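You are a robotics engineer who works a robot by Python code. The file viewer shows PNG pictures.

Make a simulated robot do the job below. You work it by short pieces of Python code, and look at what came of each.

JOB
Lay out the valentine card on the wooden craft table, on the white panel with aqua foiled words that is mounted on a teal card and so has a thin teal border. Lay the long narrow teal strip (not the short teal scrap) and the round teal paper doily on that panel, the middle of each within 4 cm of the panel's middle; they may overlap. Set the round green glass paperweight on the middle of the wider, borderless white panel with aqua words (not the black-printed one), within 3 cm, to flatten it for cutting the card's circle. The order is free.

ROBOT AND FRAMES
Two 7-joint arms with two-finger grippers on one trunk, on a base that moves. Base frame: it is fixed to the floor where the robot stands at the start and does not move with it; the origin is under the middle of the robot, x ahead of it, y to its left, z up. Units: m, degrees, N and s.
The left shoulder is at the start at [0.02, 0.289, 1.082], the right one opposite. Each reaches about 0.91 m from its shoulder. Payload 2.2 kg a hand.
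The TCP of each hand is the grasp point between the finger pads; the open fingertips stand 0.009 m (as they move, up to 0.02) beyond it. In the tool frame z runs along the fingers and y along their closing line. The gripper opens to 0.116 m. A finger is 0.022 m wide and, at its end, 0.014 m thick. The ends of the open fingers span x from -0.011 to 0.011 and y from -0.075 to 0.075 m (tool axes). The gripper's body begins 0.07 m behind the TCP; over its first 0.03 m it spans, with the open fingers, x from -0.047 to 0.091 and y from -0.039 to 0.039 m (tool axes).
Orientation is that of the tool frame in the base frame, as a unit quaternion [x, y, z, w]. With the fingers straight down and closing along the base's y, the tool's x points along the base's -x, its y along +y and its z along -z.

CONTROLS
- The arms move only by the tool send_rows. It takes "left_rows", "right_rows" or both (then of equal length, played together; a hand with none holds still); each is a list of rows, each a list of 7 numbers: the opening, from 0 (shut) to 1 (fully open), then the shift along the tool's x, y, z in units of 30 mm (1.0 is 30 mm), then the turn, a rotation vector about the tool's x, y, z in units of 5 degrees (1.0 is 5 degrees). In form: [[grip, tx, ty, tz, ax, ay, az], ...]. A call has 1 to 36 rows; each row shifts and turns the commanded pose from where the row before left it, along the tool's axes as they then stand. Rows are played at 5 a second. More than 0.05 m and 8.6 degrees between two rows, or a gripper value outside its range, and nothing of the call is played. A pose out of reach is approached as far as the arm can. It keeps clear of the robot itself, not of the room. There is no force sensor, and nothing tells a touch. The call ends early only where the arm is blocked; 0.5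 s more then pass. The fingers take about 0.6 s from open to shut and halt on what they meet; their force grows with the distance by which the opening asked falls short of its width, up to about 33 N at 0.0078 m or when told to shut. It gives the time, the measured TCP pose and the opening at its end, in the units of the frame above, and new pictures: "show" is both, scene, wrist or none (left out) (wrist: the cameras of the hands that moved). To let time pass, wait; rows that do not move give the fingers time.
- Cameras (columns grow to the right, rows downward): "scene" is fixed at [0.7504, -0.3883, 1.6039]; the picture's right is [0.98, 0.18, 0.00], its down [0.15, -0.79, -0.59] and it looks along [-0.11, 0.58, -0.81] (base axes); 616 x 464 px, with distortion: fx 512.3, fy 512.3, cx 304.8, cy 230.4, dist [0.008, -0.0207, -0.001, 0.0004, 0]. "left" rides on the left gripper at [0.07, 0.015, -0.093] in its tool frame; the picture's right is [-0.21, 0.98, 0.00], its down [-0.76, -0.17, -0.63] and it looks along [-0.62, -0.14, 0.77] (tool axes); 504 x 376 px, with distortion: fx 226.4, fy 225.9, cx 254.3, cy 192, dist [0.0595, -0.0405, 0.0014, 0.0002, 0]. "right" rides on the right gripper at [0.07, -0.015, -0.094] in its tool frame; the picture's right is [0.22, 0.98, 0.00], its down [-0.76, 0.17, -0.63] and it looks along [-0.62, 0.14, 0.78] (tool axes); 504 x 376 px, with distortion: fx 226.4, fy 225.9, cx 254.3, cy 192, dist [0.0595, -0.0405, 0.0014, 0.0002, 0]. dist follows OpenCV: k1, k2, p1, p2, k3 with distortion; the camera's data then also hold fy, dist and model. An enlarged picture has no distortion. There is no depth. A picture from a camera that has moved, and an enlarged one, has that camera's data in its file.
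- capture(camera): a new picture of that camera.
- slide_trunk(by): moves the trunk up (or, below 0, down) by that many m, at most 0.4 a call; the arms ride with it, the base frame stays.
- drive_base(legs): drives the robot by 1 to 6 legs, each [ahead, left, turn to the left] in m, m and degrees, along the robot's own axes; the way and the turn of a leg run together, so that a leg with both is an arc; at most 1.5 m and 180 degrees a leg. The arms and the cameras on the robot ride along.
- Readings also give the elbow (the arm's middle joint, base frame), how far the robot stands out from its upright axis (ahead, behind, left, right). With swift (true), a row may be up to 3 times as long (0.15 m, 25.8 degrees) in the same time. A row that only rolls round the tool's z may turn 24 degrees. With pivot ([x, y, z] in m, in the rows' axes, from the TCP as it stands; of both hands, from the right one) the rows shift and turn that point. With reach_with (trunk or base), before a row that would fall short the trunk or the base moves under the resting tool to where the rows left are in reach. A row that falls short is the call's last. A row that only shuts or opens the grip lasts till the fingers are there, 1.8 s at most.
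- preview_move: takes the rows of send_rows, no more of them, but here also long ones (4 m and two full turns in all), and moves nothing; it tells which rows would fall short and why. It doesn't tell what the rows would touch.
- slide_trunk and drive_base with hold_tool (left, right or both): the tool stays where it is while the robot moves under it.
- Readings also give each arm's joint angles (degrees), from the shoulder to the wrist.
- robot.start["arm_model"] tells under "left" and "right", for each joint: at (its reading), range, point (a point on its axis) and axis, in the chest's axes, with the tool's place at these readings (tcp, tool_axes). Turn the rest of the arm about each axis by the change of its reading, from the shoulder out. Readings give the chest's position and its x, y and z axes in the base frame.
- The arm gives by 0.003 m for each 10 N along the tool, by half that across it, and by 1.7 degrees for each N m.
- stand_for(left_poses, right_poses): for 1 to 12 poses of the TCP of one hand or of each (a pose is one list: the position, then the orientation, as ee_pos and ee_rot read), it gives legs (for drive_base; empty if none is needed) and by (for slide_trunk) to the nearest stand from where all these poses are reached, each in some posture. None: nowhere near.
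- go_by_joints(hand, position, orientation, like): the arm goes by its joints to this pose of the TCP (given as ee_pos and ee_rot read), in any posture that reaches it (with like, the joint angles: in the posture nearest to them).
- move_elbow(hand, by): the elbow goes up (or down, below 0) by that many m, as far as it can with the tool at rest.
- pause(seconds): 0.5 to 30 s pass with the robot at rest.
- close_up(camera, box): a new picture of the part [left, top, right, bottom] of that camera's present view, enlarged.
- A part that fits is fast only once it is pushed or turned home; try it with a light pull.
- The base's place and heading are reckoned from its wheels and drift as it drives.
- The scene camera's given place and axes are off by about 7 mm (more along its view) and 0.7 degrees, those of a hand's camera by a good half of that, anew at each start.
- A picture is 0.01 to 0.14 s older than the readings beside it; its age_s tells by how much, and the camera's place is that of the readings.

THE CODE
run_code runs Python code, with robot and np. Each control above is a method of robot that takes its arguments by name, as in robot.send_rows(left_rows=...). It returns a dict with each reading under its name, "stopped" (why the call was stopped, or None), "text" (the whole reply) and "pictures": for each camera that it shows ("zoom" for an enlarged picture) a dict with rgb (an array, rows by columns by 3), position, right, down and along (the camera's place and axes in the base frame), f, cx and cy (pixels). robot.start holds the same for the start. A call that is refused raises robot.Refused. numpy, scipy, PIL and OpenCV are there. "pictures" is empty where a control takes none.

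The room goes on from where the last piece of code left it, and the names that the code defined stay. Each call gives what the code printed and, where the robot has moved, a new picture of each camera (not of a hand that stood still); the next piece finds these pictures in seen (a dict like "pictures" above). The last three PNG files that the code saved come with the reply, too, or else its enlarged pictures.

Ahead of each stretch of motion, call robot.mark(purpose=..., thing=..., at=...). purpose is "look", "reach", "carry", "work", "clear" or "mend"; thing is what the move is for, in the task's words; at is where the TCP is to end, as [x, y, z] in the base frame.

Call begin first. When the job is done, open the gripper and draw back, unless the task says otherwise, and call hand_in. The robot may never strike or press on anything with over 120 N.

Request:
begin()

```text
The code runs in /workdir/runs/start0.
time: 0.0
left_ee_pos: [0.5391, 0.3361, 1.013]
left_ee_rot: [0.0, 1.0, -0.001, -0.001]
left_width: 0.1143
left_joint angles: [148.9, 5.1, -1.8, 90.7, -4.1, -57.9, -2.0]
left_elbow: [0.2339, 0.321, 1.376]
right_ee_pos: [0.384, -0.1142, 1.0468]
right_ee_rot: [-0.001, 1.0, -0.001, -0.001]
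right_width: 0.1144
right_joint angles: [166.0, -0.3, 29.1, 113.9, -8.1, -53.8, 33.2]
right_elbow: [0.1342, -0.271, 1.4288]
trunk travel left (down, up): [-0.225, 0.265]
robot x, y, heading: [-0.0048, 0.0034, 0.1]
stands out: [0.587, 0.275, 0.411, 0.353]
chest position: [0.0039, 0.0007, 1.0797]
chest axes: [[1.0, 0.0, -0.0035], [0.0, 1.0, -0.001], [0.0035, 0.001, 1.0]]
at 0 s; pictures: scene, right, left
```

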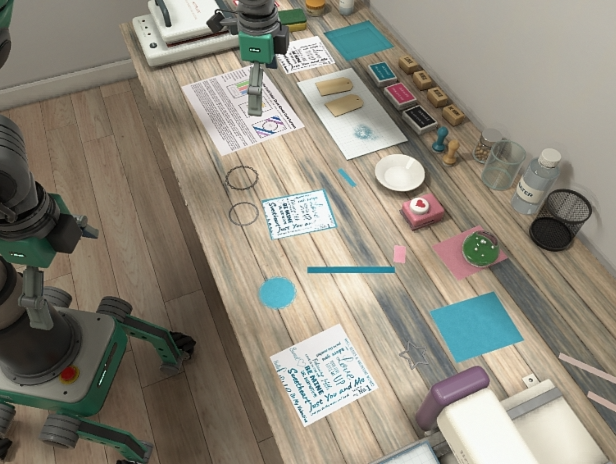

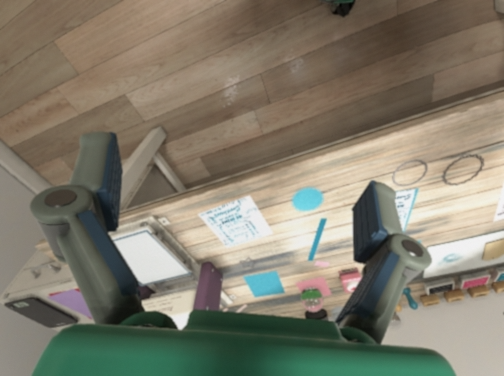

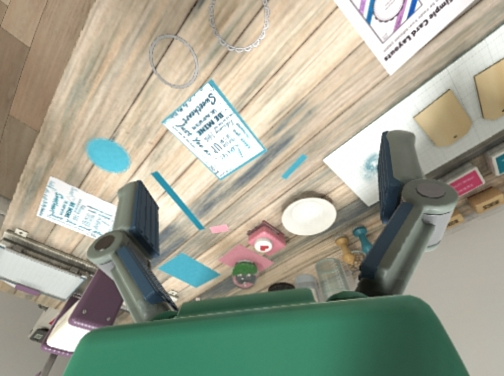

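```python
print(robot.start.keys())
for k,v in robot.start['pictures'].items():
    print(k,{a:(b if a!='rgb' else b.shape) for a,b in v.items()})
print(robot.start['arm_model'])
from PIL import Image
z1=robot.close_up(camera='scene',box=[230,160,430,320])
z2=robot.close_up(camera='scene',box=[420,200,530,290])
z3=robot.close_up(camera='scene',box=[240,300,420,440])
for z in (z1,z2,z3):
    print({a:(b if a!='rgb' else b.shape) for a,b in z['pictures']['zoom'].items()})
```

```text
dict_keys(['stopped', 'text', 'time', 'left_ee_pos', 'left_ee_rot', 'left_width', 'left_joint angles', 'left_elbow', 'right_ee_pos', 'right_ee_rot', 'right_width', 'right_joint angles', 'right_elbow', 'trunk travel left (down, up)', 'robot x, y, heading', 'stands out', 'chest position', 'chest axes', 'pictures', 'arm_model'])
scene {'position': array([ 0.7504, -0.3883,  1.6039]), 'right': array([0.9828, 0.1847, 0.    ]), 'down': array([ 0.1493, -0.7948, -0.5883]), 'along': array([-0.1086,  0.5781, -0.8087]), 'f': 512.3, 'cx': 304.8, 'cy': 230.4, 'fy': 512.3, 'dist': array([ 0.008 , -0.0207, -0.001 ,  0.0004,  0.    ]), 'model': 'radial', 'age_s': 0.062, 'rgb': (464, 616, 3)}
right {'position': array([ 0.3142, -0.1287,  1.1382]), 'right': array([-0.2158,  0.9765, -0.0013]), 'down': array([0.7572, 0.1682, 0.6311]), 'along': array([ 0.6164,  0.1353, -0.7758]), 'f': 226.4, 'cx': 254.3, 'cy': 192.0, 'fy': 225.9, 'dist': array([ 0.0595, -0.0405,  0.0014,  0.0002,  0.    ]), 'model': 'radial', 'age_s': 0.05, 'rgb': (376, 504, 3)}
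left {'position': array([0.4689, 0.3512, 1.1079]), 'right': array([2.155e-01, 9.765e-01, 8.000e-04]), 'down': array([ 0.7566, -0.1675,  0.632 ]), 'along': array([ 0.6173, -0.1356, -0.7749]), 'f': 226.4, 'cx': 254.3, 'cy': 192.0, 'fy': 225.9, 'dist': array([ 0.0595, -0.0405,  0.0014,  0.0002,  0.    ]), 'model': 'radial', 'age_s': 0.038, 'rgb': (376, 504, 3)}
{'left': {'at': [148.92, 5.11, -1.78, 90.72, -4.06, -57.92, -2.02], 'range': [[-66.0, 170.0], [-23.0, 147.0], [-147.0, 147.0], [2.0, 144.0], [-164.0, 164.0], [-115.0, 115.0], [-172.0, 172.0]], 'point': [[0.0162, 0.2145, 0.0013], [0.0162, 0.2875, 0.0014], [0.072, 0.2971, 0.0947], [0.229, 0.3205, 0.2965], [0.3367, 0.3266, 0.2664], [0.5309, 0.3335, 0.1463], [0.5313, 0.3336, 0.0913]], 'axis': [[0.0, -1.0, -0.001], [-0.8582, -0.0005, 0.5133], [-0.5112, -0.0882, -0.8549], [-0.0723, 0.9956, -0.0594], [-0.8499, -0.0303, 0.526], [0.0352, -0.9994, -0.0007], [-0.0059, -0.001, 1.0]], 'slides': [False, False, False, False, False, False, False], 'tcp': [0.5322, 0.3337, -0.0614], 'tool_axes': [[-1.0, 0.0001, -0.0059], [0.0001, 1.0, 0.001], [0.0059, 0.001, -1.0]]}, 'right': {'at': [166.02, -0.33, 29.13, 113.94, -8.1, -53.77, 33.22], 'range': [[-66.0, 170.0], [-23.0, 147.0], [-147.0, 147.0], [2.0, 144.0], [-164.0, 164.0], [-115.0, 115.0], [-172.0, 172.0]], 'point': [[0.0162, -0.2167, 0.0009], [0.0162, -0.2897, 0.0008], [0.0422, -0.2892, 0.1069], [0.1293, -0.2727, 0.3478], [0.2198, -0.2187, 0.3098], [0.3748, -0.1175, 0.1759], [0.3751, -0.1174, 0.1209]], 'axis': [[0.0, -1.0, -0.001], [0.9712, 0.0002, -0.2381], [0.2381, 0.0048, 0.9712], [-0.474, 0.8734, 0.1119], [0.6781, 0.4432, -0.5863], [0.5484, -0.8362, 0.0023], [0.0062, 0.0014, -1.0]], 'slides': [False, False, False, False, False, False, False], 'tcp': [0.376, -0.1172, -0.0317], 'tool_axes':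 [[-1.0, -0.0007, -0.0062], [-0.0007, 1.0, 0.0014], [0.0062, 0.0014, -1.0]]}}
{'position': array([ 0.7504, -0.3883,  1.6039]), 'right': array([0.9828, 0.1847, 0.    ]), 'down': array([ 0.1493, -0.7948, -0.5883]), 'along': array([-0.1086,  0.5781, -0.8087]), 'f': 1479.1, 'cx': 235.3, 'cy': 203.1, 'age_s': 0.062, 'rgb': (462, 616, 3)}
{'position': array([ 0.7504, -0.3883,  1.6039]), 'right': array([0.9828, 0.1847, 0.    ]), 'down': array([ 0.1493, -0.7948, -0.5883]), 'along': array([-0.1086,  0.5781, -0.8087]), 'f': 2630.8, 'cx': -565.2, 'cy': 155.6, 'age_s': 0.062, 'rgb': (462, 616, 3)}
{'position': array([ 0.7504, -0.3883,  1.6039]), 'right': array([0.9828, 0.1847, 0.    ]), 'down': array([ 0.1493, -0.7948, -0.5883]), 'along': array([-0.1086,  0.5781, -0.8087]), 'f': 1690.2, 'cx': 224.9, 'cy': -229.9, 'age_s': 0.062, 'rgb': (462, 616, 3)}
at 0 s; pictures: 002_zoom.png, 003_zoom.png, 004_zoom.png
```

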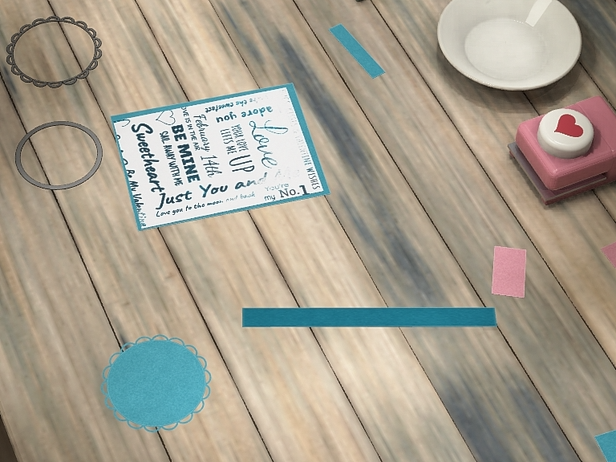

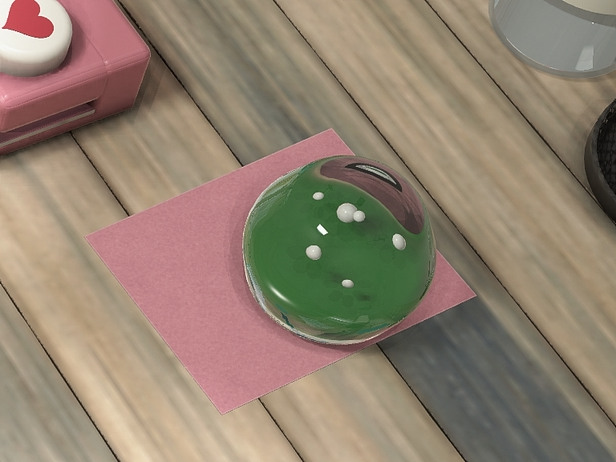

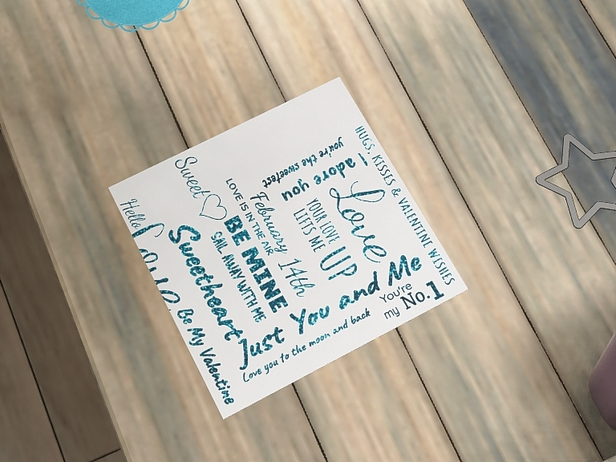

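```python
import cv2
S0=robot.start['pictures']
zl=robot.close_up(camera='left',box=[70,60,290,230])
zr=robot.close_up(camera='right',box=[180,170,370,320])
zl2=robot.close_up(camera='left',box=[200,230,300,305])
for z in (zl,zr,zl2):
    print({a:(b if a!='rgb' else b.shape) for a,b in z['pictures']['zoom'].items()})
```

```text
{'position': array([0.4689, 0.3512, 1.1079]), 'right': array([2.155e-01, 9.765e-01, 8.000e-04]), 'down': array([ 0.7566, -0.1675,  0.632 ]), 'along': array([ 0.6173, -0.1356, -0.7749]), 'f': 506.1, 'cx': 414.6, 'cy': 291.5, 'age_s': 0.038, 'rgb': (376, 504, 3)}
{'position': array([ 0.3142, -0.1287,  1.1382]), 'right': array([-0.2158,  0.9765, -0.0013]), 'down': array([0.7572, 0.1682, 0.6311]), 'along': array([ 0.6164,  0.1353, -0.7758]), 'f': 575.3, 'cx': 200.6, 'cy': 55.9, 'age_s': 0.05, 'rgb': (376, 504, 3)}
{'position': array([0.4689, 0.3512, 1.1079]), 'right': array([2.155e-01, 9.765e-01, 8.000e-04]), 'down': array([ 0.7566, -0.1675,  0.632 ]), 'along': array([ 0.6173, -0.1356, -0.7749]), 'f': 1146.8, 'cx': 273.4, 'cy': -190.5, 'age_s': 0.038, 'rgb': (376, 504, 3)}
at 0 s; pictures: 005_zoom.png, 006_zoom.png, 007_zoom.png
```

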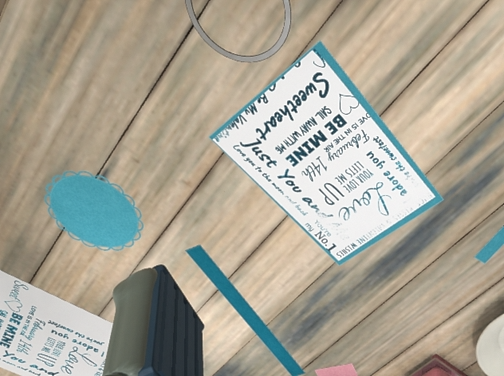

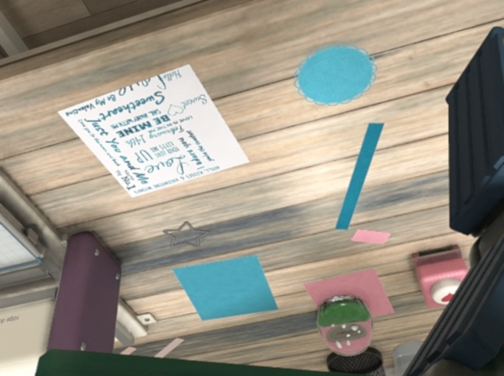

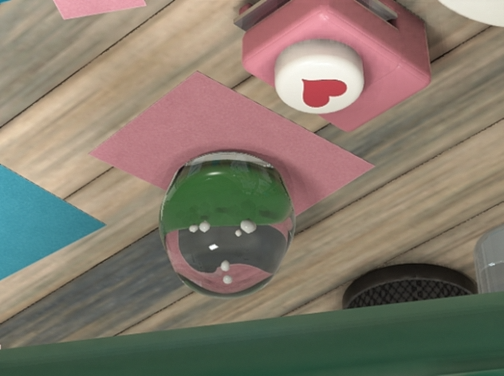

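```python
def ray(p,u,v):
    if 'dist' in p and p.get('dist') is not None:
        K=np.array([[p['f'],0,p['cx']],[0,p.get('fy',p['f']),p['cy']],[0,0,1.]])
        x,y=cv2.undistortPoints(np.array([[[u,v]]],float),K,np.array(p['dist'],float))[0,0]
    else:
        x=(u-p['cx'])/p['f']; y=(v-p['cy'])/p['f']
    d=np.array(p['along'])+x*np.array(p['right'])+y*np.array(p['down'])
    return np.array(p['position']),d/np.linalg.norm(d)
def onz(p,u,v,z):
    o,d=ray(p,u,v); return o+d*(z-o[2])/d[2]
def tri(rs):
    A=np.zeros((3,3));b=np.zeros(3)
    for o,d in rs:
        M=np.eye(3)-np.outer(d,d);A+=M;b+=M@o
    x=np.linalg.solve(A,b)
    return x,[round(float(np.linalg.norm(np.cross(x-o,d))),4) for o,d in rs]
def proj(p,X):
    X=np.array(X,float)-np.array(p['position'])
    c=np.array([X@p['right'],X@p['down'],X@p['along']])
    if p.get('dist') is not None:
        K=np.array([[p['f'],0,p['cx']],[0,p.get('fy',p['f']),p['cy']],[0,0,1.]])
        return cv2.projectPoints(c.reshape(1,3),np.zeros(3),np.zeros(3),K,np.array(p['dist'],float))[0].ravel()
    return np.array([p['cx']+p['f']*c[0]/c[2],p['cy']+p['f']*c[1]/c[2]])
Z1,Z2,Z3,ZL,ZR,ZL2=[z['pictures']['zoom'] for z in (z1,z2,z3,zl,zr,zl2)]
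np.set_printoptions(precision=4,suppress=True)
pts={
'card NL':[(Z1,111,116),(ZL,320,41)],
'card NR':[(Z1,139,231),(ZL,210,137)],
'card FL':[(Z1,292,83),(ZL,443,200)],
'card FR':[(Z1,329,193),(ZL,338,264)],
'doily':[(Z1,157,383),(ZL,95,210),(ZR,335.5,75.5)],
'strip near':[(Z1,242.5,317.5),(ZL,193,248),(ZR,375.5,123.5)],
'strip far':[(Z1,495,316.5),(ZR,342,228.5)],
'wide a':[(Z3,108,186),(ZR,190,64)],
'wide b':[(Z3,340,77),(ZR,249,162)],
'wide c':[(Z3,467,290),(ZR,132,197)],
'wide d':[(Z3,223,418),(ZR,58,110)],
'pink a':[(Z2,86,237),(ZL2,197,72)],
'pink b':[(Z2,221,413),(ZL2,90,153),(ZR,305,284)],
'pink c':[(Z2,331,129),(ZL2,376,166)],
}
for k,v in pts.items():
    print(k,*tri([ray(*a) for a in v]))
```

```text
card NL [0.533  0.2759 0.7606] [0.0006, 0.0006]
card NR [0.576  0.179  0.7602] [0.0004, 0.0004]
card FL [0.6593 0.331  0.7625] [0.001, 0.001]
card FR [0.7009 0.2341 0.7625] [0.0, 0.0]
doily [0.6132 0.0614 0.7577] [0.0033, 0.0008, 0.0032]
strip near [0.6606 0.1198 0.7592] [0.0034, 0.0011, 0.0038]
strip far [0.8249 0.1497 0.7611] [0.0038, 0.0038]
wide a [ 0.6261 -0.0659  0.7615] [0.0041, 0.0041]
wide b [0.7367 0.0172 0.7627] [0.0042, 0.0042]
wide c [ 0.8156 -0.0879  0.7646] [0.0048, 0.0048]
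wide d [ 0.706  -0.1715  0.7627] [0.0055, 0.0055]
pink a [0.8921 0.2207 0.7639] [0.0003, 0.0003]
pink b [0.9457 0.1482 0.7616] [0.0034, 0.0016, 0.0044]
pink c [0.9858 0.2913 0.7643] [0.0007, 0.0007]
at 0 s; pictures: none, as the robot has not moved
```

```python
sc=S0['scene']
for uv in [(123,25),(170,160),(225,305),(285,462)]:
    print('edge',onz(sc,*uv,0.76))
a=robot.close_up(camera='scene',box=[245,255,345,330])
b=robot.close_up(camera='right',box=[0,60,260,260])
c=robot.close_up(camera='scene',box=[0,230,310,464])
```

```text
edge [-0.0104  0.8346  0.76  ]
edge [0.3011 0.352  0.76  ]
edge [0.524  0.0208 0.76  ]
edge [ 0.6883 -0.2223  0.76  ]
at 0 s; pictures: 008_zoom.png, 009_zoom.png, 010_zoom.png
```

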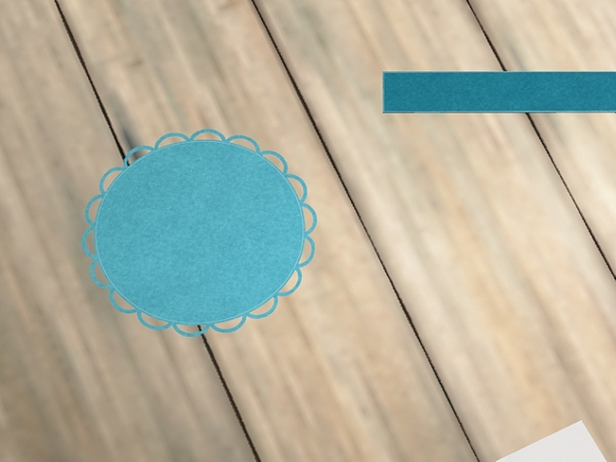

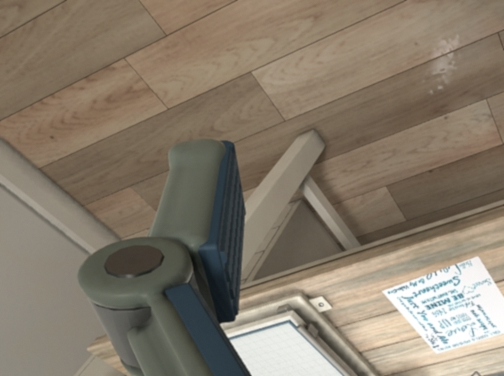

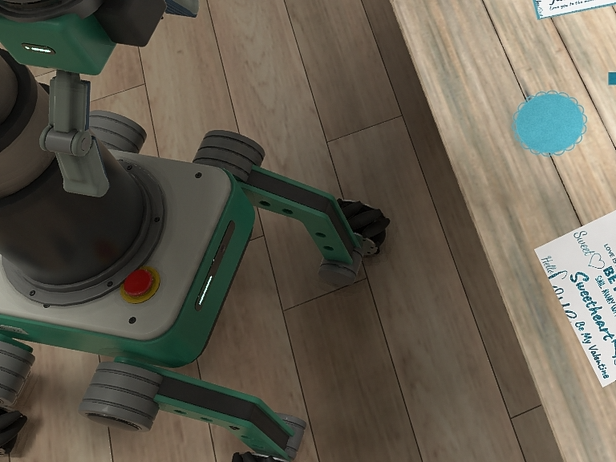

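```python
from scipy.spatial.transform import Rotation as Rot
B=b['pictures']['zoom']
print('leg foot',onz(B,320,140,0.0))
f1=robot.close_up(camera='left',box=[340,115,450,215])
f2=robot.close_up(camera='left',box=[85,170,185,270])
f3=robot.close_up(camera='scene',box=[215,30,305,125])
AM=robot.start['arm_model']
def fk(hand,q):
    m=AM[hand]; R=np.eye(3); t=np.zeros(3); pts=[]
    for i in range(7):
        ax=np.array(m['axis'][i]); ax/=np.linalg.norm(ax); p=np.array(m['point'][i])
        pts.append(R@p+t)
        Ri=Rot.from_rotvec(ax*np.radians(q[i]-m['at'][i])).as_matrix()
        t=t+R@(p-Ri@p); R=R@Ri
    return R@np.array(m['tcp'])+t, R@np.array(m['tool_axes']).T, pts
P=np.array(AM['right']['point']); print(np.linalg.norm(P[3]-P[1]),np.linalg.norm(P[5]-P[3]),np.linalg.norm(np.array(AM['right']['tcp'])-P[5]))
def Rdown(yaw,tilt=0):
    # yaw: heading of the tool's -x; tilt: fingers lean ahead
    return (Rot.from_euler('z',yaw,degrees=True)*Rot.from_euler('y',-tilt,degrees=True)*Rot.from_quat([0,1,0,0]))
def pose(p,yaw,tilt=0): return list(map(float,p))+list(map(float,Rdown(yaw,tilt).as_quat()))
for tilt in (0,15,25):
    print(tilt,robot.stand_for(right_poses=[pose([0.98,0.21,0.80],33,tilt),pose([0.98,0.21,0.88],33,tilt),pose([0.721,-0.077,0.80],10,tilt),pose([0.743,0.135,0.78],10),pose([0.613,0.061,0.78],23),pose([0.617,0.255,0.78],23)])['text'])
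```

```text
leg foot [ 0.9229 -0.4861  0.    ]
0.3653622996424234 0.3375009629615892 0.20760368493839412
0 legs: [[0.3, 0.075, 0.0], [0.0, 0.0, 60.0]]
by: 0.2
15 legs: [[0.15, 0.15, 0.0], [0.0, 0.0, 60.0]]
by: 0.1
25 legs: [[0.225, 0.3, 0.0], [0.0, 0.0, 30.0]]
by: 0.1
at 0 s; pictures: scene, 011_zoom.png, 012_zoom.png, 013_zoom.png
```

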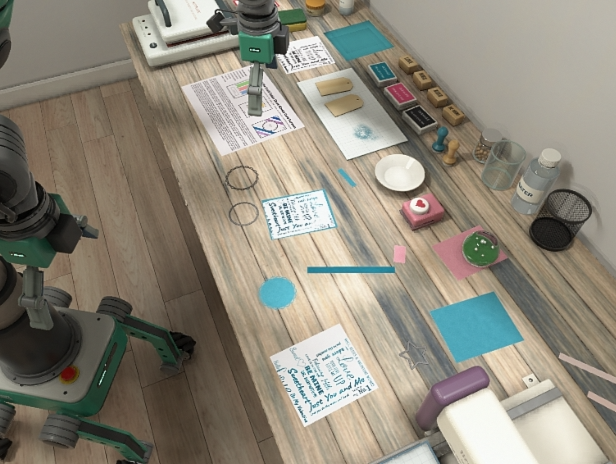

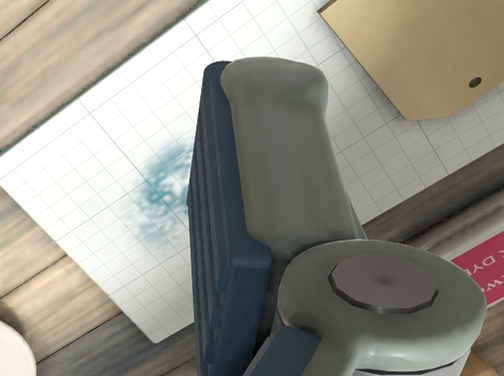

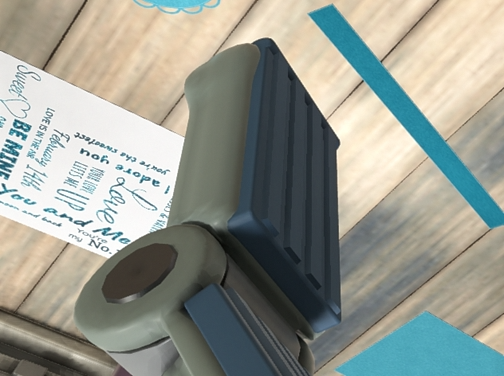

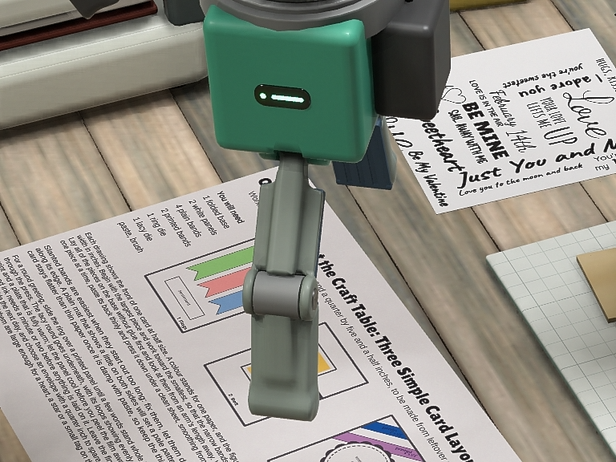

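```python
from scipy.optimize import least_squares
ZT=0.761
sil={'Z2':(Z2,[(243,250),(340,155),(437,250),(340,346),(272,183),(407,181),(272,318),(408,318)]),
     'ZL2':(ZL2,[(158,222),(297,222),(228,296),(178,273),(279,272)])}
c,e=tri([ray(Z2,340,250),ray(ZL2,228,223),ray(ZR,345,327)]); print(c,e)
for k,(p,l) in sil.items():
    print(k,[round(float(np.linalg.norm(np.cross(c-ray(p,*uv)[0],ray(p,*uv)[1]))),4) for uv in l])
c2,e=tri([ray(Z2,340,250),ray(ZL2,228,223)]); print(c2,e)
A_=a['pictures']['zoom']
for uv in [(96,238),(305,226),(206,140),(194,324),(83,240),(317,222),(207,129),(192,336),(383,72),(383,112.5)]:
    print(uv,onz(A_,*uv,ZT))
card=np.array([onz(Z1,*uv,ZT) for uv in [(111,116),(139,231),(329,193),(292,83)]]);print(card,card.mean(0))
wide=np.array([onz(Z3,*uv,ZT) for uv in [(108,186),(340,77),(467,290),(223,418)]]);print(wide,wide.mean(0))
strip=np.array([onz(Z1,*uv,ZT) for uv in [(242.5,308.5),(242.5,326.5),(497,325.5),(493,307.5)]]);print(strip,strip.mean(0))
def ik(hand,p,R,q0,w=0.0005):
    rg=np.array(AM[hand]['range']); mid=rg.mean(1)
    def f(q):
        t,Rr,_=fk(hand,q)
        return np.r_[(t-p)*100,Rot.from_matrix(Rr@R.T).as_rotvec()*20,w*(q-q0)]
    r=least_squares(f,np.clip(q0,rg[:,0]+2.1,rg[:,1]-2.1),bounds=(rg[:,0]+2,rg[:,1]-2))
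    t,Rr,pts=fk(hand,r.x)
    return r.x,np.linalg.norm(t-p),pts
U=np.array([np.cos(np.radians(33.4)),np.sin(np.radians(33.4))]);V=np.array([-U[1],U[0]])
def test(u,v,h,zc,items):
    xy=u*U+v*V; Rb=Rot.from_euler('z',h,degrees=True)
    print('stand',xy,h,zc)
    for hand,nm,p,yaw,tilt in items:
        pl=Rb.inv().apply(np.array(p)-np.r_[xy,zc])-np.array([0.009,0,0])
        q,e,pts=ik(hand,pl,Rdown(yaw-h,tilt).as_matrix(),np.array(AM[hand]['at']))
        print('  ',hand,nm,pl,np.round(q),round(e,4),'elbow',pts[3])
items=[('right','pw',[0.98,0.21,0.80],45,15),('right','wide',[0.721,-0.077,0.80],25,15),
 ('left','strip',[0.743,0.135,0.78],10,0),('left','doily',[0.613,0.061,0.78],10,0),('left','card',[0.617,0.255,0.78],23,0)]
test(0.20,-0.25,33.4,1.08,items)
test(0.20,-0.35,40,1.08,items)
test(0.20,-0.35,33.4,1.08,items)
```

```text
[0.9835 0.2116 0.7888] [0.0032, 0.0026, 0.0049]
Z2 [0.0369, 0.0378, 0.0317, 0.0335, 0.0379, 0.0352, 0.0353, 0.0311]
ZL2 [0.0329, 0.0377, 0.0339, 0.032, 0.0365]
[0.9815 0.2143 0.7892] [0.0006, 0.0006]
(96, 238) [0.5831 0.0555 0.761 ]
(305, 226) [0.6445 0.0713 0.761 ]
(206, 140) [0.6085 0.0953 0.761 ]
(194, 324) [0.6186 0.0326 0.761 ]
(83, 240) [0.5794 0.0541 0.761 ]
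(317, 222) [0.6479 0.0733 0.761 ]
(207, 129) [0.6079 0.0992 0.761 ]
(192, 336) [0.6188 0.0286 0.761 ]
(383, 72) [0.6578 0.1298 0.761 ]
(383, 112.5) [0.6605 0.1152 0.761 ]
[[0.5326 0.2753 0.761 ]
 [0.5758 0.1783 0.761 ]
 [0.7008 0.2352 0.761 ]
 [0.6584 0.3314 0.761 ]] [0.6169 0.255  0.761 ]
[[ 0.6268 -0.0614  0.761 ]
 [ 0.737   0.0227  0.761 ]
 [ 0.8169 -0.0816  0.761 ]
 [ 0.7076 -0.1656  0.761 ]] [ 0.7221 -0.0715  0.761 ]
[[0.6581 0.1293 0.761 ]
 [0.6606 0.1155 0.761 ]
 [0.8267 0.1475 0.761 ]
 [0.8229 0.1611 0.761 ]] [0.7421 0.1384 0.761 ]
stand [ 0.3046 -0.0986] 33.4 1.08
   right pw [ 0.7248 -0.1142 -0.28  ] [101.  -9.  18.  39. -21. -49.  10.] 0.0 elbow [ 0.3735 -0.2254  0.0415]
   right wide [ 0.3505 -0.2112 -0.28  ] [142. -18.  10. 139.  -3.  13.  32.] 0.0 elbow [ 0.2518 -0.1704  0.2533]
   left strip [ 0.4856 -0.0463 -0.3   ] [118. -21.  30.  78. -26. -43.  29.] 0.0 elbow [0.3232 0.1421 0.1359]
   left doily [ 0.3363 -0.0365 -0.3   ] [129. -21.  41. 107. -44. -28.  58.] 0.0 elbow [0.2891 0.1379 0.1928]
   left card [ 0.4465  0.1232 -0.3   ] [131. -17.  13. 106.   3. -23.   8.] 0.0 elbow [0.297  0.1744 0.2059]
stand [ 0.3596 -0.1821] 40 1.08
   right pw [ 0.7183 -0.0984 -0.28  ] [102. -11.  16.  40. -21. -49.  20.] 0.0 elbow [ 0.37   -0.2101  0.0452]
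   right wide [ 0.3354 -0.1518 -0.28  ] [ 123.   13.   41.  137. -109.  -50.  137.] 0.0 elbow [ 0.3293 -0.3498  0.1792]
   left strip [ 0.4885 -0.0035 -0.3   ] [122. -21.  24.  84. -16. -37.  13.] 0.0 elbow [0.3149 0.145  0.1561]
   left doily [ 0.3413  0.0234 -0.3   ] [134. -21.  32. 115. -31. -19.  37.] 0.0 elbow [0.2727 0.1412 0.2164]
   left card [ 0.4691  0.1694 -0.3   ] [129. -10.  10. 105.  -3. -24.   0.] 0.0 elbow [0.3125 0.2165 0.2029]
stand [ 0.3596 -0.1821] 33.4 1.08
   right pw [ 0.7248 -0.0142 -0.28  ] [ 88. -20.  19.  10. -24. -62.  13.] 0.0047 elbow [ 0.3527 -0.1539 -0.0412]
   right wide [ 0.3505 -0.1112 -0.28  ] [ 125.    5.   41.  131. -104.  -43.  131.] 0.0 elbow [ 0.3262 -0.2992  0.1939]
   left strip [ 0.4856  0.0537 -0.3   ] [126. -21.  16.  92.  -2. -32.   5.] 0.0 elbow [0.3051 0.1487 0.1766]
   left doily [ 0.3363  0.0635 -0.3   ] [137. -21.  28. 121. -20. -13.  30.] 0.0 elbow [0.2642 0.1433 0.2276]
   left card [ 0.4465  0.2232 -0.3   ] [131.  -6.   6. 112.  -3. -19.   1.] 0.0 elbow [0.3098 0.2484 0.2152]
at 0 s; pictures: none, as the robot has not moved
```

```python
items=[('right','strip',[0.742,0.138,0.78],10.8,0),('right','card',[0.617,0.255,0.78],23.7,0),('right','doily',[0.613,0.063,0.78],23.7,0),
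('right','pw',[0.9815,0.214,0.79],33,15),('right','pwup',[0.96,0.20,0.87],33,15),('right','wide',[0.722,-0.072,0.79],20,15)]
test(0.21,-0.10,33.4,1.08,items)
test(0.21,-0.03,33.4,1.08,items)
test(0.20,-0.10,42,1.08,items)
test(0.20,-0.15,45,1.08,items)
```

```text
stand [0.2304 0.0321] 33.4 1.08
   right strip [ 0.4764 -0.1932 -0.3   ] [128.  -7.   9. 104.  -8. -24.  41.] 0.0 elbow [ 0.3178 -0.242   0.2014]
   right card [ 0.4365 -0.0268 -0.3   ] [129. -21.  24.  99. -14. -28.  52.] 0.0 elbow [ 0.2951 -0.1476  0.1892]
   right doily [ 0.3274 -0.1848 -0.3   ] [137. -12.  14. 132.  -7.  -4.  35.] 0.0 elbow [ 0.278  -0.2042  0.2409]
   right pw [ 0.7182 -0.2616 -0.29  ] [106.   4.  14.  53. -23. -41.  14.] 0.0 elbow [ 0.3735 -0.3071  0.0751]
   right pwup [ 0.6926 -0.2615 -0.21  ] [119.   5.  14.  65. -23. -42.  16.] 0.0 elbow [ 0.3477 -0.3155  0.1523]
   right wide [ 0.3441 -0.3576 -0.29  ] [137.   3. -11. 141. -13.  19.  17.] 0.0 elbow [ 0.2857 -0.3125  0.2464]
stand [0.1918 0.0906] 33.4 1.08
   right strip [ 0.4764 -0.2632 -0.3   ] [129.   1.   5. 106. -12. -23.  36.] 0.0 elbow [ 0.3194 -0.2947  0.2046]
   right card [ 0.4365 -0.0968 -0.3   ] [131. -17.  18. 106.  -7. -23.  40.] 0.0 elbow [ 0.297  -0.1753  0.2047]
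   right doily [ 0.3274 -0.2548 -0.3   ] [136.  -4.   5. 135. -13.  -1.  29.] 0.0 elbow [ 0.2884 -0.261   0.2428]
   right pw [ 0.7182 -0.3316 -0.29  ] [106.  11.  15.  52. -23. -41.   8.] 0.0 elbow [ 0.3692 -0.35    0.0729]
   right pwup [ 0.6926 -0.3315 -0.21  ] [119.  12.  13.  65. -24. -42.  10.] 0.0 elbow [ 0.3425 -0.3599  0.1494]
   right wide [ 0.3441 -0.4276 -0.29  ] [139.  14. -20. 137. -21.  16.  11.] 0.0 elbow [ 0.2691 -0.3865  0.2461]
stand [0.222  0.0266] 42 1.08
   right strip [ 0.452  -0.2652 -0.3   ] [130.  -0.   4. 111.  -7. -19.  41.] 0.0 elbow [ 0.3126 -0.2848  0.2143]
   right card [ 0.4374 -0.0946 -0.3   ] [131. -18.  17. 106.  -3. -23.  46.] 0.0 elbow [ 0.2938 -0.167   0.2043]
   right doily [ 0.3059 -0.2346 -0.3   ] [137.  -8.   8. 138.  -6.   1.  35.] 0.0 elbow [ 0.2836 -0.2379  0.2443]
   right pw [ 0.6808 -0.3689 -0.29  ] [113.  13.   9.  66. -24. -34.  17.] 0.0 elbow [ 0.3558 -0.368   0.1103]
   right pwup [ 0.6554 -0.365  -0.21  ] [125.  14.   8.  76. -24. -36.  19.] 0.0 elbow [ 0.3238 -0.3713  0.1803]
   right wide [ 0.2966 -0.4078 -0.29  ] [147.  45.  -7. 142.  56.  35. -70.] 0.0122 elbow [ 0.181  -0.55    0.1972]
stand [ 0.2495 -0.0151] 45 1.08
   right strip [ 0.4475 -0.2399 -0.3   ] [131.  -4.   5. 112.  -4. -19.  44.] 0.0 elbow [ 0.3107 -0.262   0.2153]
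   right card [ 0.4418 -0.0688 -0.3   ] [131. -21.  18. 102.  -1. -25.  50.] 0.0 elbow [ 0.2905 -0.1504  0.198 ]
   right doily [ 0.3033 -0.2018 -0.3   ] [138. -12.  12. 137.  -1.   1.  40.] 0.0 elbow [ 0.2769 -0.2097  0.244 ]
   right pw [ 0.6706 -0.3556 -0.29  ] [114.  11.   7.  69. -23. -32.  22.] 0.0 elbow [ 0.3549 -0.3544  0.1216]
   right pwup [ 0.6455 -0.3502 -0.21  ] [127.  11.   6.  79. -23. -34.  23.] 0.0 elbow [ 0.3215 -0.3557  0.1903]
   right wide [ 0.2849 -0.3743 -0.29  ] [ 91.  80.  68. 142.  64.  78. -89.] 0.0234 elbow [ 0.1096 -0.6428 -0.0092]
at 0 s; pictures: none, as the robot has not moved
```

```python
robot.mark(purpose='reach',thing='long narrow teal strip',at=[0.58,0.18,1.047])
r=robot.drive_base(legs=[[0.208,0.0,33.3]])
print(r['text'])
```

```text
time: 2.5
left_ee_pos: [0.4507, 0.639, 1.0126]
left_ee_rot: [-0.293, 0.956, -0.001, 0.0]
left_width: 0.1143
left_joint angles: [148.9, 5.2, -1.8, 90.6, -4.0, -58.0, -2.1]
left_elbow: [0.2068, 0.4562, 1.3765]
right_ee_pos: [0.5746, 0.1781, 1.0457]
right_ee_rot: [-0.293, 0.956, -0.001, -0.001]
right_width: 0.1144
right_joint angles: [166.0, -0.4, 29.1, 113.9, -8.1, -53.9, 33.2]
right_elbow: [0.456, -0.0894, 1.4301]
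trunk travel left (down, up): [-0.225, 0.265]
robot x, y, heading: [0.1943, 0.0561, 34.0]
stands out: [0.587, 0.297, 0.411, 0.353]
chest position: [0.1943, 0.0622, 1.0806]
chest axes: [[0.8283, 0.5603, -0.0034], [-0.5603, 0.8283, -0.001], [0.0023, 0.0027, 1.0]]
at 3 s; pictures: scene, right, left
```

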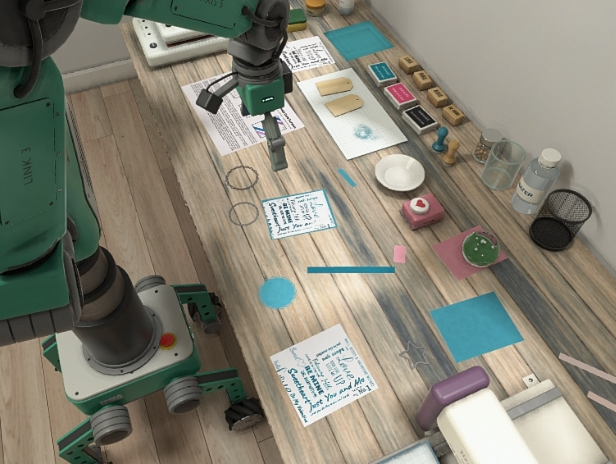

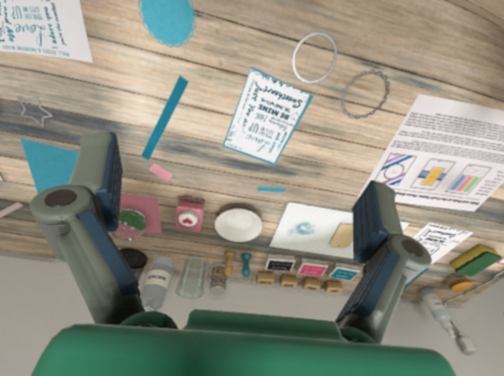

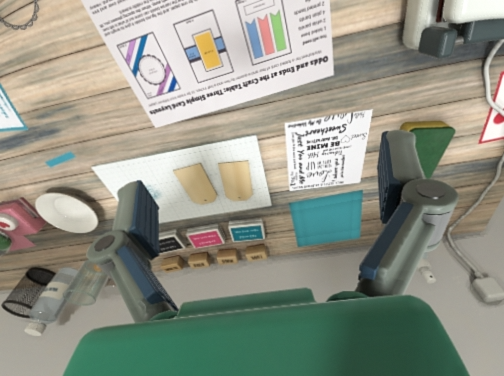

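```python
last=r
R1=robot.close_up(camera='right',box=[130,45,330,195])['pictures']['zoom']
print({k:v for k,v in R1.items() if k!='rgb'})
W1=seen['right']
for nm,X in [('card',card),('strip',strip)]:
    print(nm,[np.round(proj(R1,x),1) for x in X])
```

```text
{'position': array([0.525 , 0.1265, 1.1392]), 'right': array([-0.7266,  0.6871,  0.    ]), 'down': array([0.5332, 0.564 , 0.6305]), 'along': array([ 0.4332,  0.4581, -0.7762]), 'f': 575.3, 'cx': 312.1, 'cy': 368.6, 'age_s': 0.042}
card [array([464.5, 131.4]), array([309.8,  59.8]), array([239.4, 254.2]), array([368.8, 301.7])]
strip [array([157.5,  97.8]), array([136.3,  83.1]), array([ 40.5, 281.5]), array([ 59.3, 289.8])]
at 3 s; pictures: 020_zoom.png
```

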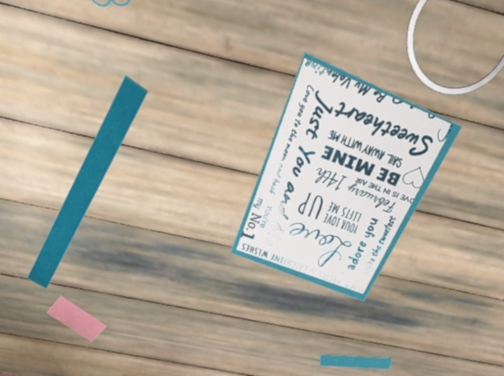

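```python
cardR=np.array([onz(R1,*uv,ZT) for uv in [(460,125),(305,53),(232,251),(365,301)]]);print(cardR,cardR.mean(0))
stripR=np.array([onz(R1,*uv,ZT) for uv in [(147,92),(126,75),(28,279),(47,287)]]);print(stripR,stripR.mean(0))
d=(stripR[2]+stripR[3]-stripR[0]-stripR[1]); print('yaw',np.degrees(np.arctan2(d[1],d[0])))
from scipy.interpolate import CubicSpline, PchipInterpolator
cmd={'p':np.array(last['right_ee_pos']),'R':Rot.from_quat(last['right_ee_rot']),'g':1.0}
def mkrows(poses):
    p,R=cmd['p'],cmd['R'];rows=[]
    for (p2,R2,g) in poses:
        rows.append([float(g)]+list(map(float,R.inv().apply(p2-p)/0.03))+list(map(float,np.degrees((R.inv()*R2).as_rotvec())/5)))
        p,R=p2,R2
    return rows
def path(pts,R2=None,g=None,n=None,step=0.035,gspan=(0,1),rspan=(0,1)):
    P=np.array([cmd['p']]+[np.array(x,float) for x in pts]); R2=cmd['R'] if R2 is None else R2; g=cmd['g'] if g is None else g
    s=np.r_[0,np.cumsum(np.linalg.norm(np.diff(P,axis=0),axis=1))]+np.arange(len(P))*1e-9
    f=PchipInterpolator(s,P); rv=(cmd['R'].inv()*R2).as_rotvec()
    if n is None: n=int(max(np.ceil(1.3*s[-1]/step),np.ceil(1.3*np.degrees(np.linalg.norm(rv))/7/(rspan[1]-rspan[0])),2))
    out=[]
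    for i in range(1,n+1):
        t=i/n; e=0.4*t+0.6*(3*t*t-2*t**3)
        ge=np.clip((e-gspan[0])/(gspan[1]-gspan[0]),0,1); re=np.clip((e-rspan[0])/(rspan[1]-rspan[0]),0,1)
        out.append((f(e*s[-1]),cmd['R']*Rot.from_rotvec(rv*re),cmd['g']+(g-cmd['g'])*ge))
    return out
def report(r):
    p=np.array(r['right_ee_pos']);R=Rot.from_quat(r['right_ee_rot'])
    print('t',r['time'],'stopped',r['stopped'],'pos',p,'err(meas-cmd) mm',np.round((p-cmd['p'])*1000,1),'rot err deg (tool)',np.round(np.degrees((cmd['R'].inv()*R).as_rotvec()),2),'w',r['right_width'],'q',r['right_joint angles'],'chest',r['chest position'])
def play(poses,show='none'):
    global last
    rows=mkrows(poses)
    r=robot.send_rows(right_rows=rows,show=show) if show!='none' else robot.send_rows(right_rows=rows)
    cmd['p'],cmd['R'],cmd['g']=np.array(poses[-1][0]),poses[-1][1],poses[-1][2]
    last=r; report(r); return r
sm=stripR.mean(0)
tgt=[sm[0],sm[1],0.825]
ps=path([[0.70,0.145,0.90],tgt],Rdown(11),g=0.28,gspan=(0,0.7))
print(robot.preview_move(right_rows=mkrows(ps))['text'])
robot.mark(purpose='reach',thing='long narrow teal strip',at=[float(sm[0]),float(sm[1]),0.781])
r=play(ps)
```

```text
[[0.5325 0.27   0.761 ]
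 [0.5754 0.1738 0.761 ]
 [0.7027 0.2298 0.761 ]
 [0.6601 0.3289 0.761 ]] [0.6177 0.2506 0.761 ]
[[0.66   0.1229 0.761 ]
 [0.6614 0.1086 0.761 ]
 [0.8316 0.1399 0.761 ]
 [0.8275 0.1534 0.761 ]] [0.7452 0.1312 0.761 ]
yaw 10.363357146049635
every row is in reach
t 5.7 stopped None pos [0.747  0.1312 0.8263] err(meas-cmd) mm [1.8 0.  1.3] rot err deg (tool) [ 0.11  0.01 -0.14] w 0.0307 q [134.0, 0.6, 6.4, 104.4, -10.0, -30.1, 35.6] chest [0.196, 0.0628, 1.0809]
at 6 s; pictures: scene, right
```

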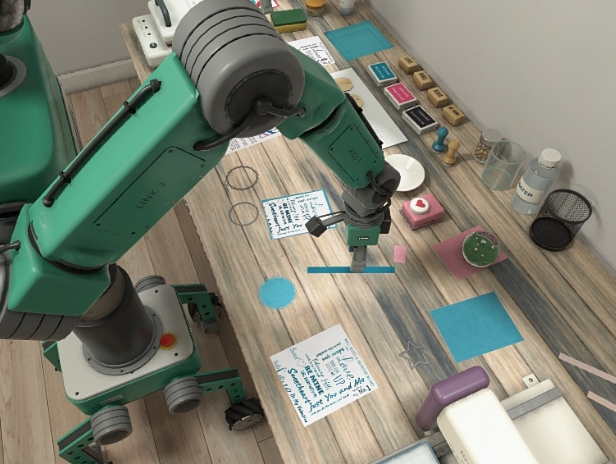

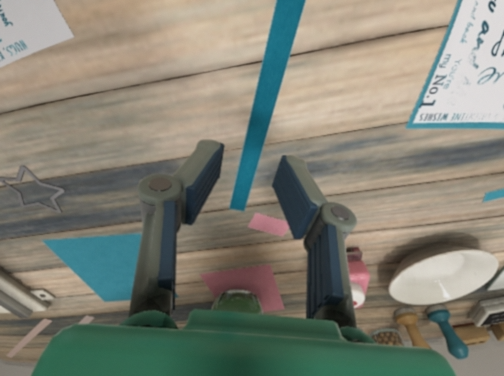

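```python
W2=seen['right']
R2_=robot.close_up(camera='right',box=[170,100,340,228])['pictures']['zoom']
R3_=robot.close_up(camera='right',box=[190,0,350,120])['pictures']['zoom']
R4_=robot.close_up(camera='right',box=[380,60,504,153])['pictures']['zoom']
for p in (R2_,R3_,R4_): print({k:v for k,v in p.items() if k!='rgb'})
```

```text
{'position': array([0.6809, 0.1037, 0.9204]), 'right': array([-0.3989,  0.9169,  0.0002]), 'down': array([0.712 , 0.3095, 0.6304]), 'along': array([ 0.578 ,  0.2517, -0.7763]), 'f': 668.0, 'cx': 250.1, 'cy': 270.2, 'age_s': 0.05}
{'position': array([0.6809, 0.1037, 0.9204]), 'right': array([-0.3989,  0.9169,  0.0002]), 'down': array([0.712 , 0.3095, 0.6304]), 'along': array([ 0.578 ,  0.2517, -0.7763]), 'f': 721.0, 'cx': 202.9, 'cy': 602.7, 'age_s': 0.05}
{'position': array([0.6809, 0.1037, 0.9204]), 'right': array([-0.3989,  0.9169,  0.0002]), 'down': array([0.712 , 0.3095, 0.6304]), 'along': array([ 0.578 ,  0.2517, -0.7763]), 'f': 887.1, 'cx': -482.7, 'cy': 526.0, 'age_s': 0.05}
at 6 s; pictures: 024_zoom.png, 025_zoom.png, 026_zoom.png
```

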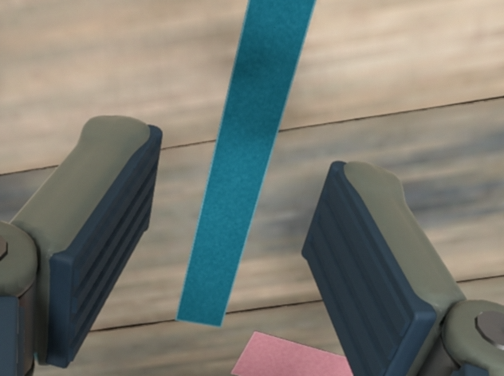

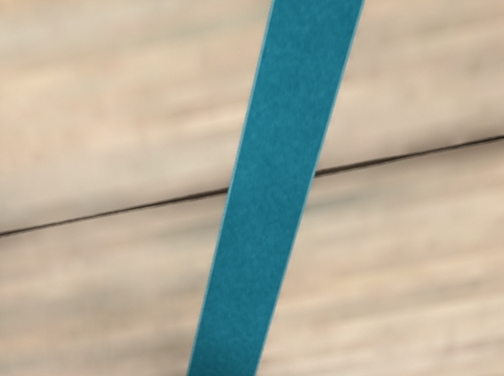

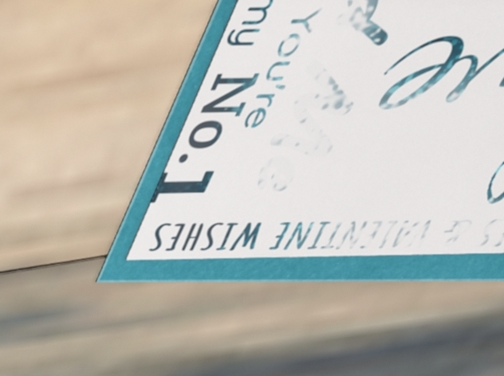

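```python
def totool(X,r=None):
    r=r or last
    return Rot.from_quat(r['right_ee_rot']).inv().apply(np.array(X)-np.array(r['right_ee_pos']))
def ontoolplane(p,u,v,ax,val,r=None):
    o,d=ray(p,u,v); o2=totool(o,r); d2=totool(o+d,r)-o2
    return o2+d2*(val-o2[ax])/d2[ax]
print('far corners',tri([ray(R1,28,279),ray(R2_,177,320)]),tri([ray(R1,47,287),ray(R2_,222,326)]),tri([ray(R1,232,251),ray(R4_,97,281)]))
for z in (0.760,0.764):
  for p,uvs in [(R3_,[(271,0),(365,0),(187,375),(257,375)]),(R2_,[(177,320),(222,326)])]:
    for uv in uvs: print(z,uv,onz(p,*uv,z),totool(onz(p,*uv,z)))
print('pad tips near',ontoolplane(R2_,161,127,0,0.011),ontoolplane(R2_,333,162,0,0.011))
print('pad tips far',ontoolplane(R2_,149,227,0,-0.011),ontoolplane(R2_,302,254,0,-0.011))
print('by y',ontoolplane(R2_,161,127,1,-0.01535),ontoolplane(R2_,333,162,1,0.01535))
```

```text
far corners (array([0.8261, 0.1403, 0.7655]), [0.0016, 0.0016]) (array([0.8182, 0.1531, 0.7705]), [0.0014, 0.0014]) (array([0.7006, 0.2285, 0.7655]), [0.0, 0.0])
0.76 (271, 0) [0.6741 0.1135 0.76  ] [ 0.0749 -0.0032  0.0663]
0.76 (365, 0) [0.6677 0.1282 0.76  ] [0.0783 0.0125 0.0663]
0.76 (187, 375) [0.7404 0.1257 0.76  ] [ 0.0075 -0.004   0.0663]
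0.76 (257, 375) [0.7341 0.1403 0.76  ] [0.0109 0.0116 0.0663]
0.76 (177, 320) [0.8293 0.1421 0.76  ] [-0.0829 -0.0051  0.0663]
0.76 (222, 326) [0.8259 0.1567 0.76  ] [-0.0824  0.0099  0.0663]
0.764 (271, 0) [0.6743 0.1133 0.764 ] [ 0.0748 -0.0034  0.0623]
0.764 (365, 0) [0.6681 0.1276 0.764 ] [0.0781 0.0118 0.0623]
0.764 (187, 375) [0.7389 0.1251 0.764 ] [ 0.0091 -0.0043  0.0623]
0.764 (257, 375) [0.7327 0.1394 0.764 ] [0.0124 0.0109 0.0623]
0.764 (177, 320) [0.8256 0.1411 0.764 ] [-0.079  -0.0053  0.0623]
0.764 (222, 326) [0.8223 0.1554 0.764 ] [-0.0786  0.0093  0.0623]
pad tips near [ 0.011  -0.0179  0.0179] [0.011  0.015  0.0173]
pad tips far [-0.011  -0.0173  0.0166] [-0.011   0.0148  0.0165]
by y [ 0.0543 -0.0154 -0.064 ] [0.0102 0.0154 0.0188]
at 6 s; pictures: none, as the robot has not moved
```

```python
Rm=Rot.from_quat(last['right_ee_rot'])
p_grasp=cmd['p']+Rm.apply([0.003,0.005,0]); 
e0=np.array(last['right_ee_pos'])-cmd['p']
ps=path([[p_grasp[0],p_grasp[1],0.80],[p_grasp[0],p_grasp[1],0.7865]],Rdown(10.4),n=5)
r=play(ps)
for i in range(6):
    ez=last['right_ee_pos'][2]-cmd['p'][2]
    if ez>e0[2]+0.0011: break
    r=play([(cmd['p']+[0,0,-0.002],cmd['R'],cmd['g'])])
```

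```text
t 7.1 stopped None pos [0.7406 0.1354 0.7877] err(meas-cmd) mm [-0.7 -0.1  1.2] rot err deg (tool) [ 0.2   0.36 -0.15] w 0.0307 q [129.1, -1.0, 6.1, 103.6, -9.4, -26.0, 36.5] chest [0.1961, 0.0629, 1.0809]
t 7.6 stopped None pos [0.7403 0.1357 0.7861] err(meas-cmd) mm [-1.   0.2  1.6] rot err deg (tool) [ 0.08  0.35 -0.15] w 0.0307 q [128.9, -0.9, 6.0, 103.5, -9.5, -25.9, 36.5] chest [0.1962, 0.0629, 1.0809]
t 8.1 stopped None pos [0.7415 0.1358 0.784 ] err(meas-cmd) mm [0.2 0.3 1.5] rot err deg (tool) [ 0.09  0.24 -0.15] w 0.0307 q [128.5, -1.0, 6.0, 103.1, -9.4, -25.8, 36.5] chest [0.1962, 0.063, 1.0809]
t 8.6 stopped None pos [0.7411 0.1348 0.7813] err(meas-cmd) mm [-0.2 -0.7  0.8] rot err deg (tool) [ 0.09  0.24 -0.15] w 0.0307 q [128.2, -1.0, 6.0, 103.1, -9.4, -25.5, 36.5] chest [0.1962, 0.0629, 1.0809]
t 9.4 stopped None pos [0.7418 0.1364 0.7809] err(meas-cmd) mm [0.5 0.9 2.4] rot err deg (tool) [ 0.09  0.24 -0.15] w 0.0307 q [128.1, -1.1, 6.0, 103.2, -9.4, -25.3, 36.5] chest [0.196, 0.0629, 1.0809]
at 9 s; pictures: scene, right
```

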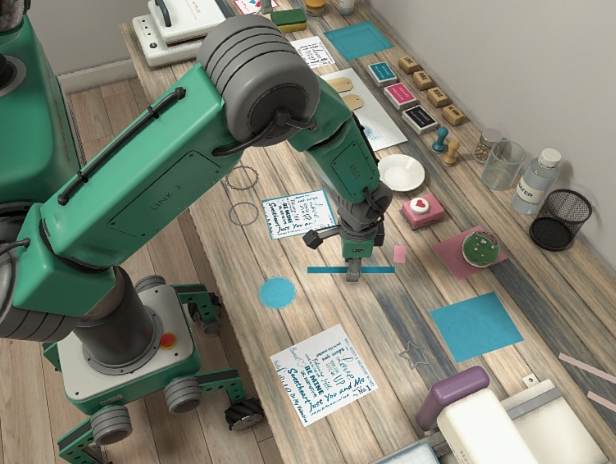

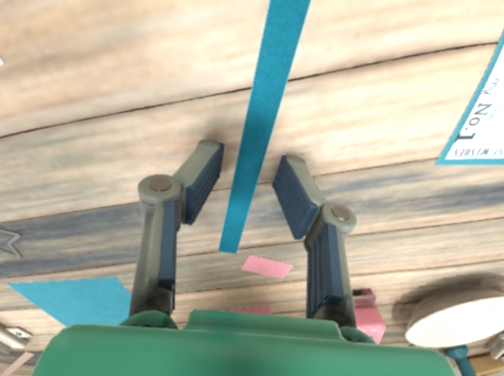

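```python
R5=robot.close_up(camera='right',box=[190,115,320,213])['pictures']['zoom']
R6=robot.close_up(camera='right',box=[200,195,310,278])['pictures']['zoom']
S5=robot.close_up(camera='scene',box=[300,225,404,303])['pictures']['zoom']
for p in (R5,R6): print({k:v for k,v in p.items() if k!='rgb'})
```

```text
{'position': array([0.6749, 0.1082, 0.8739]), 'right': array([-0.3901,  0.9208,  0.0006]), 'down': array([0.7155, 0.3027, 0.6298]), 'along': array([ 0.5796,  0.246 , -0.7768]), 'f': 871.0, 'cx': 249.3, 'cy': 295.4, 'age_s': 0.044}
{'position': array([0.6749, 0.1082, 0.8739]), 'right': array([-0.3901,  0.9208,  0.0006]), 'down': array([0.7155, 0.3027, 0.6298]), 'along': array([ 0.5796,  0.246 , -0.7768]), 'f': 1034.9, 'cx': 248.8, 'cy': -13.9, 'age_s': 0.044}
at 9 s; pictures: 033_zoom.png, 034_zoom.png, 035_zoom.png
```

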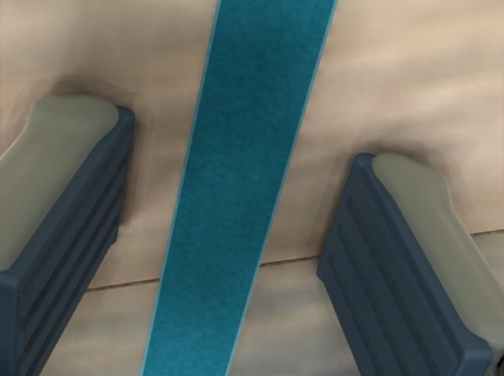

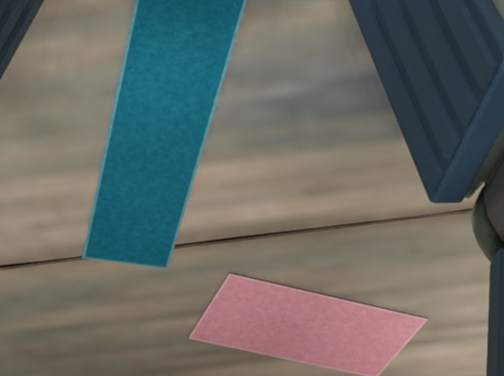

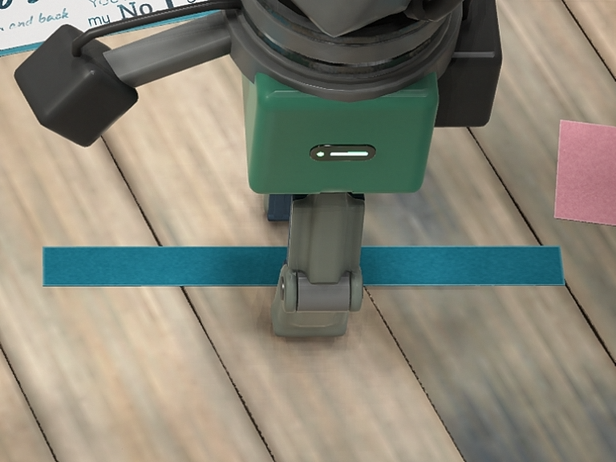

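```python
r=play([(cmd['p']+[0,0,-0.002],cmd['R'],cmd['g'])])
R7=robot.close_up(camera='right',box=[190,115,320,213])['pictures']['zoom']
S7=robot.close_up(camera='scene',box=[300,225,404,303])['pictures']['zoom']
def shift(A,B,box,m=25):
    l,t,rr,bb=box
    a=cv2.cvtColor(A['rgb'],cv2.COLOR_RGB2GRAY).astype(np.float32);b=cv2.cvtColor(B['rgb'],cv2.COLOR_RGB2GRAY).astype(np.float32)
    res=cv2.matchTemplate(b[t-m:bb+m,l-m:rr+m],a[t:bb,l:rr],cv2.TM_CCOEFF_NORMED)
    y,x=np.unravel_index(res.argmax(),res.shape)
    def sub(v0,v1,v2): return 0.5*(v0-v2)/(v0-2*v1+v2)
    try: return round(x-m+sub(*res[y,x-1:x+2]),2),round(y-m+sub(*res[y-1:y+2,x]),2),round(float(res.max()),3)
    except Exception: return x-m,y-m,res.max()
print('scene body',shift(S5,S7,(290,130,400,180)),'finger',shift(S5,S7,(272,285,350,340)),'strip',shift(S5,S7,(30,235,90,300)))
print('wrist table',shift(R5,R7,(125,240,300,320)))
```

```text
t 9.9 stopped None pos [0.7417 0.1364 0.7808] err(meas-cmd) mm [0.4 0.9 4.3] rot err deg (tool) [-0.01  0.11 -0.27] w 0.0307 q [128.0, -1.1, 6.0, 103.1, -9.4, -25.1, 36.5] chest [0.1957, 0.0616, 1.081]
scene body (np.float64(-1.05), np.float64(0.79), 0.972) finger (np.float64(-0.53), np.float64(0.43), 0.897) strip (np.float64(-0.0), np.float64(0.0), 1.0)
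wrist table (np.float64(0.1), np.float64(0.4), 0.997)
at 10 s; pictures: scene, 037_zoom.png, 038_zoom.png
```

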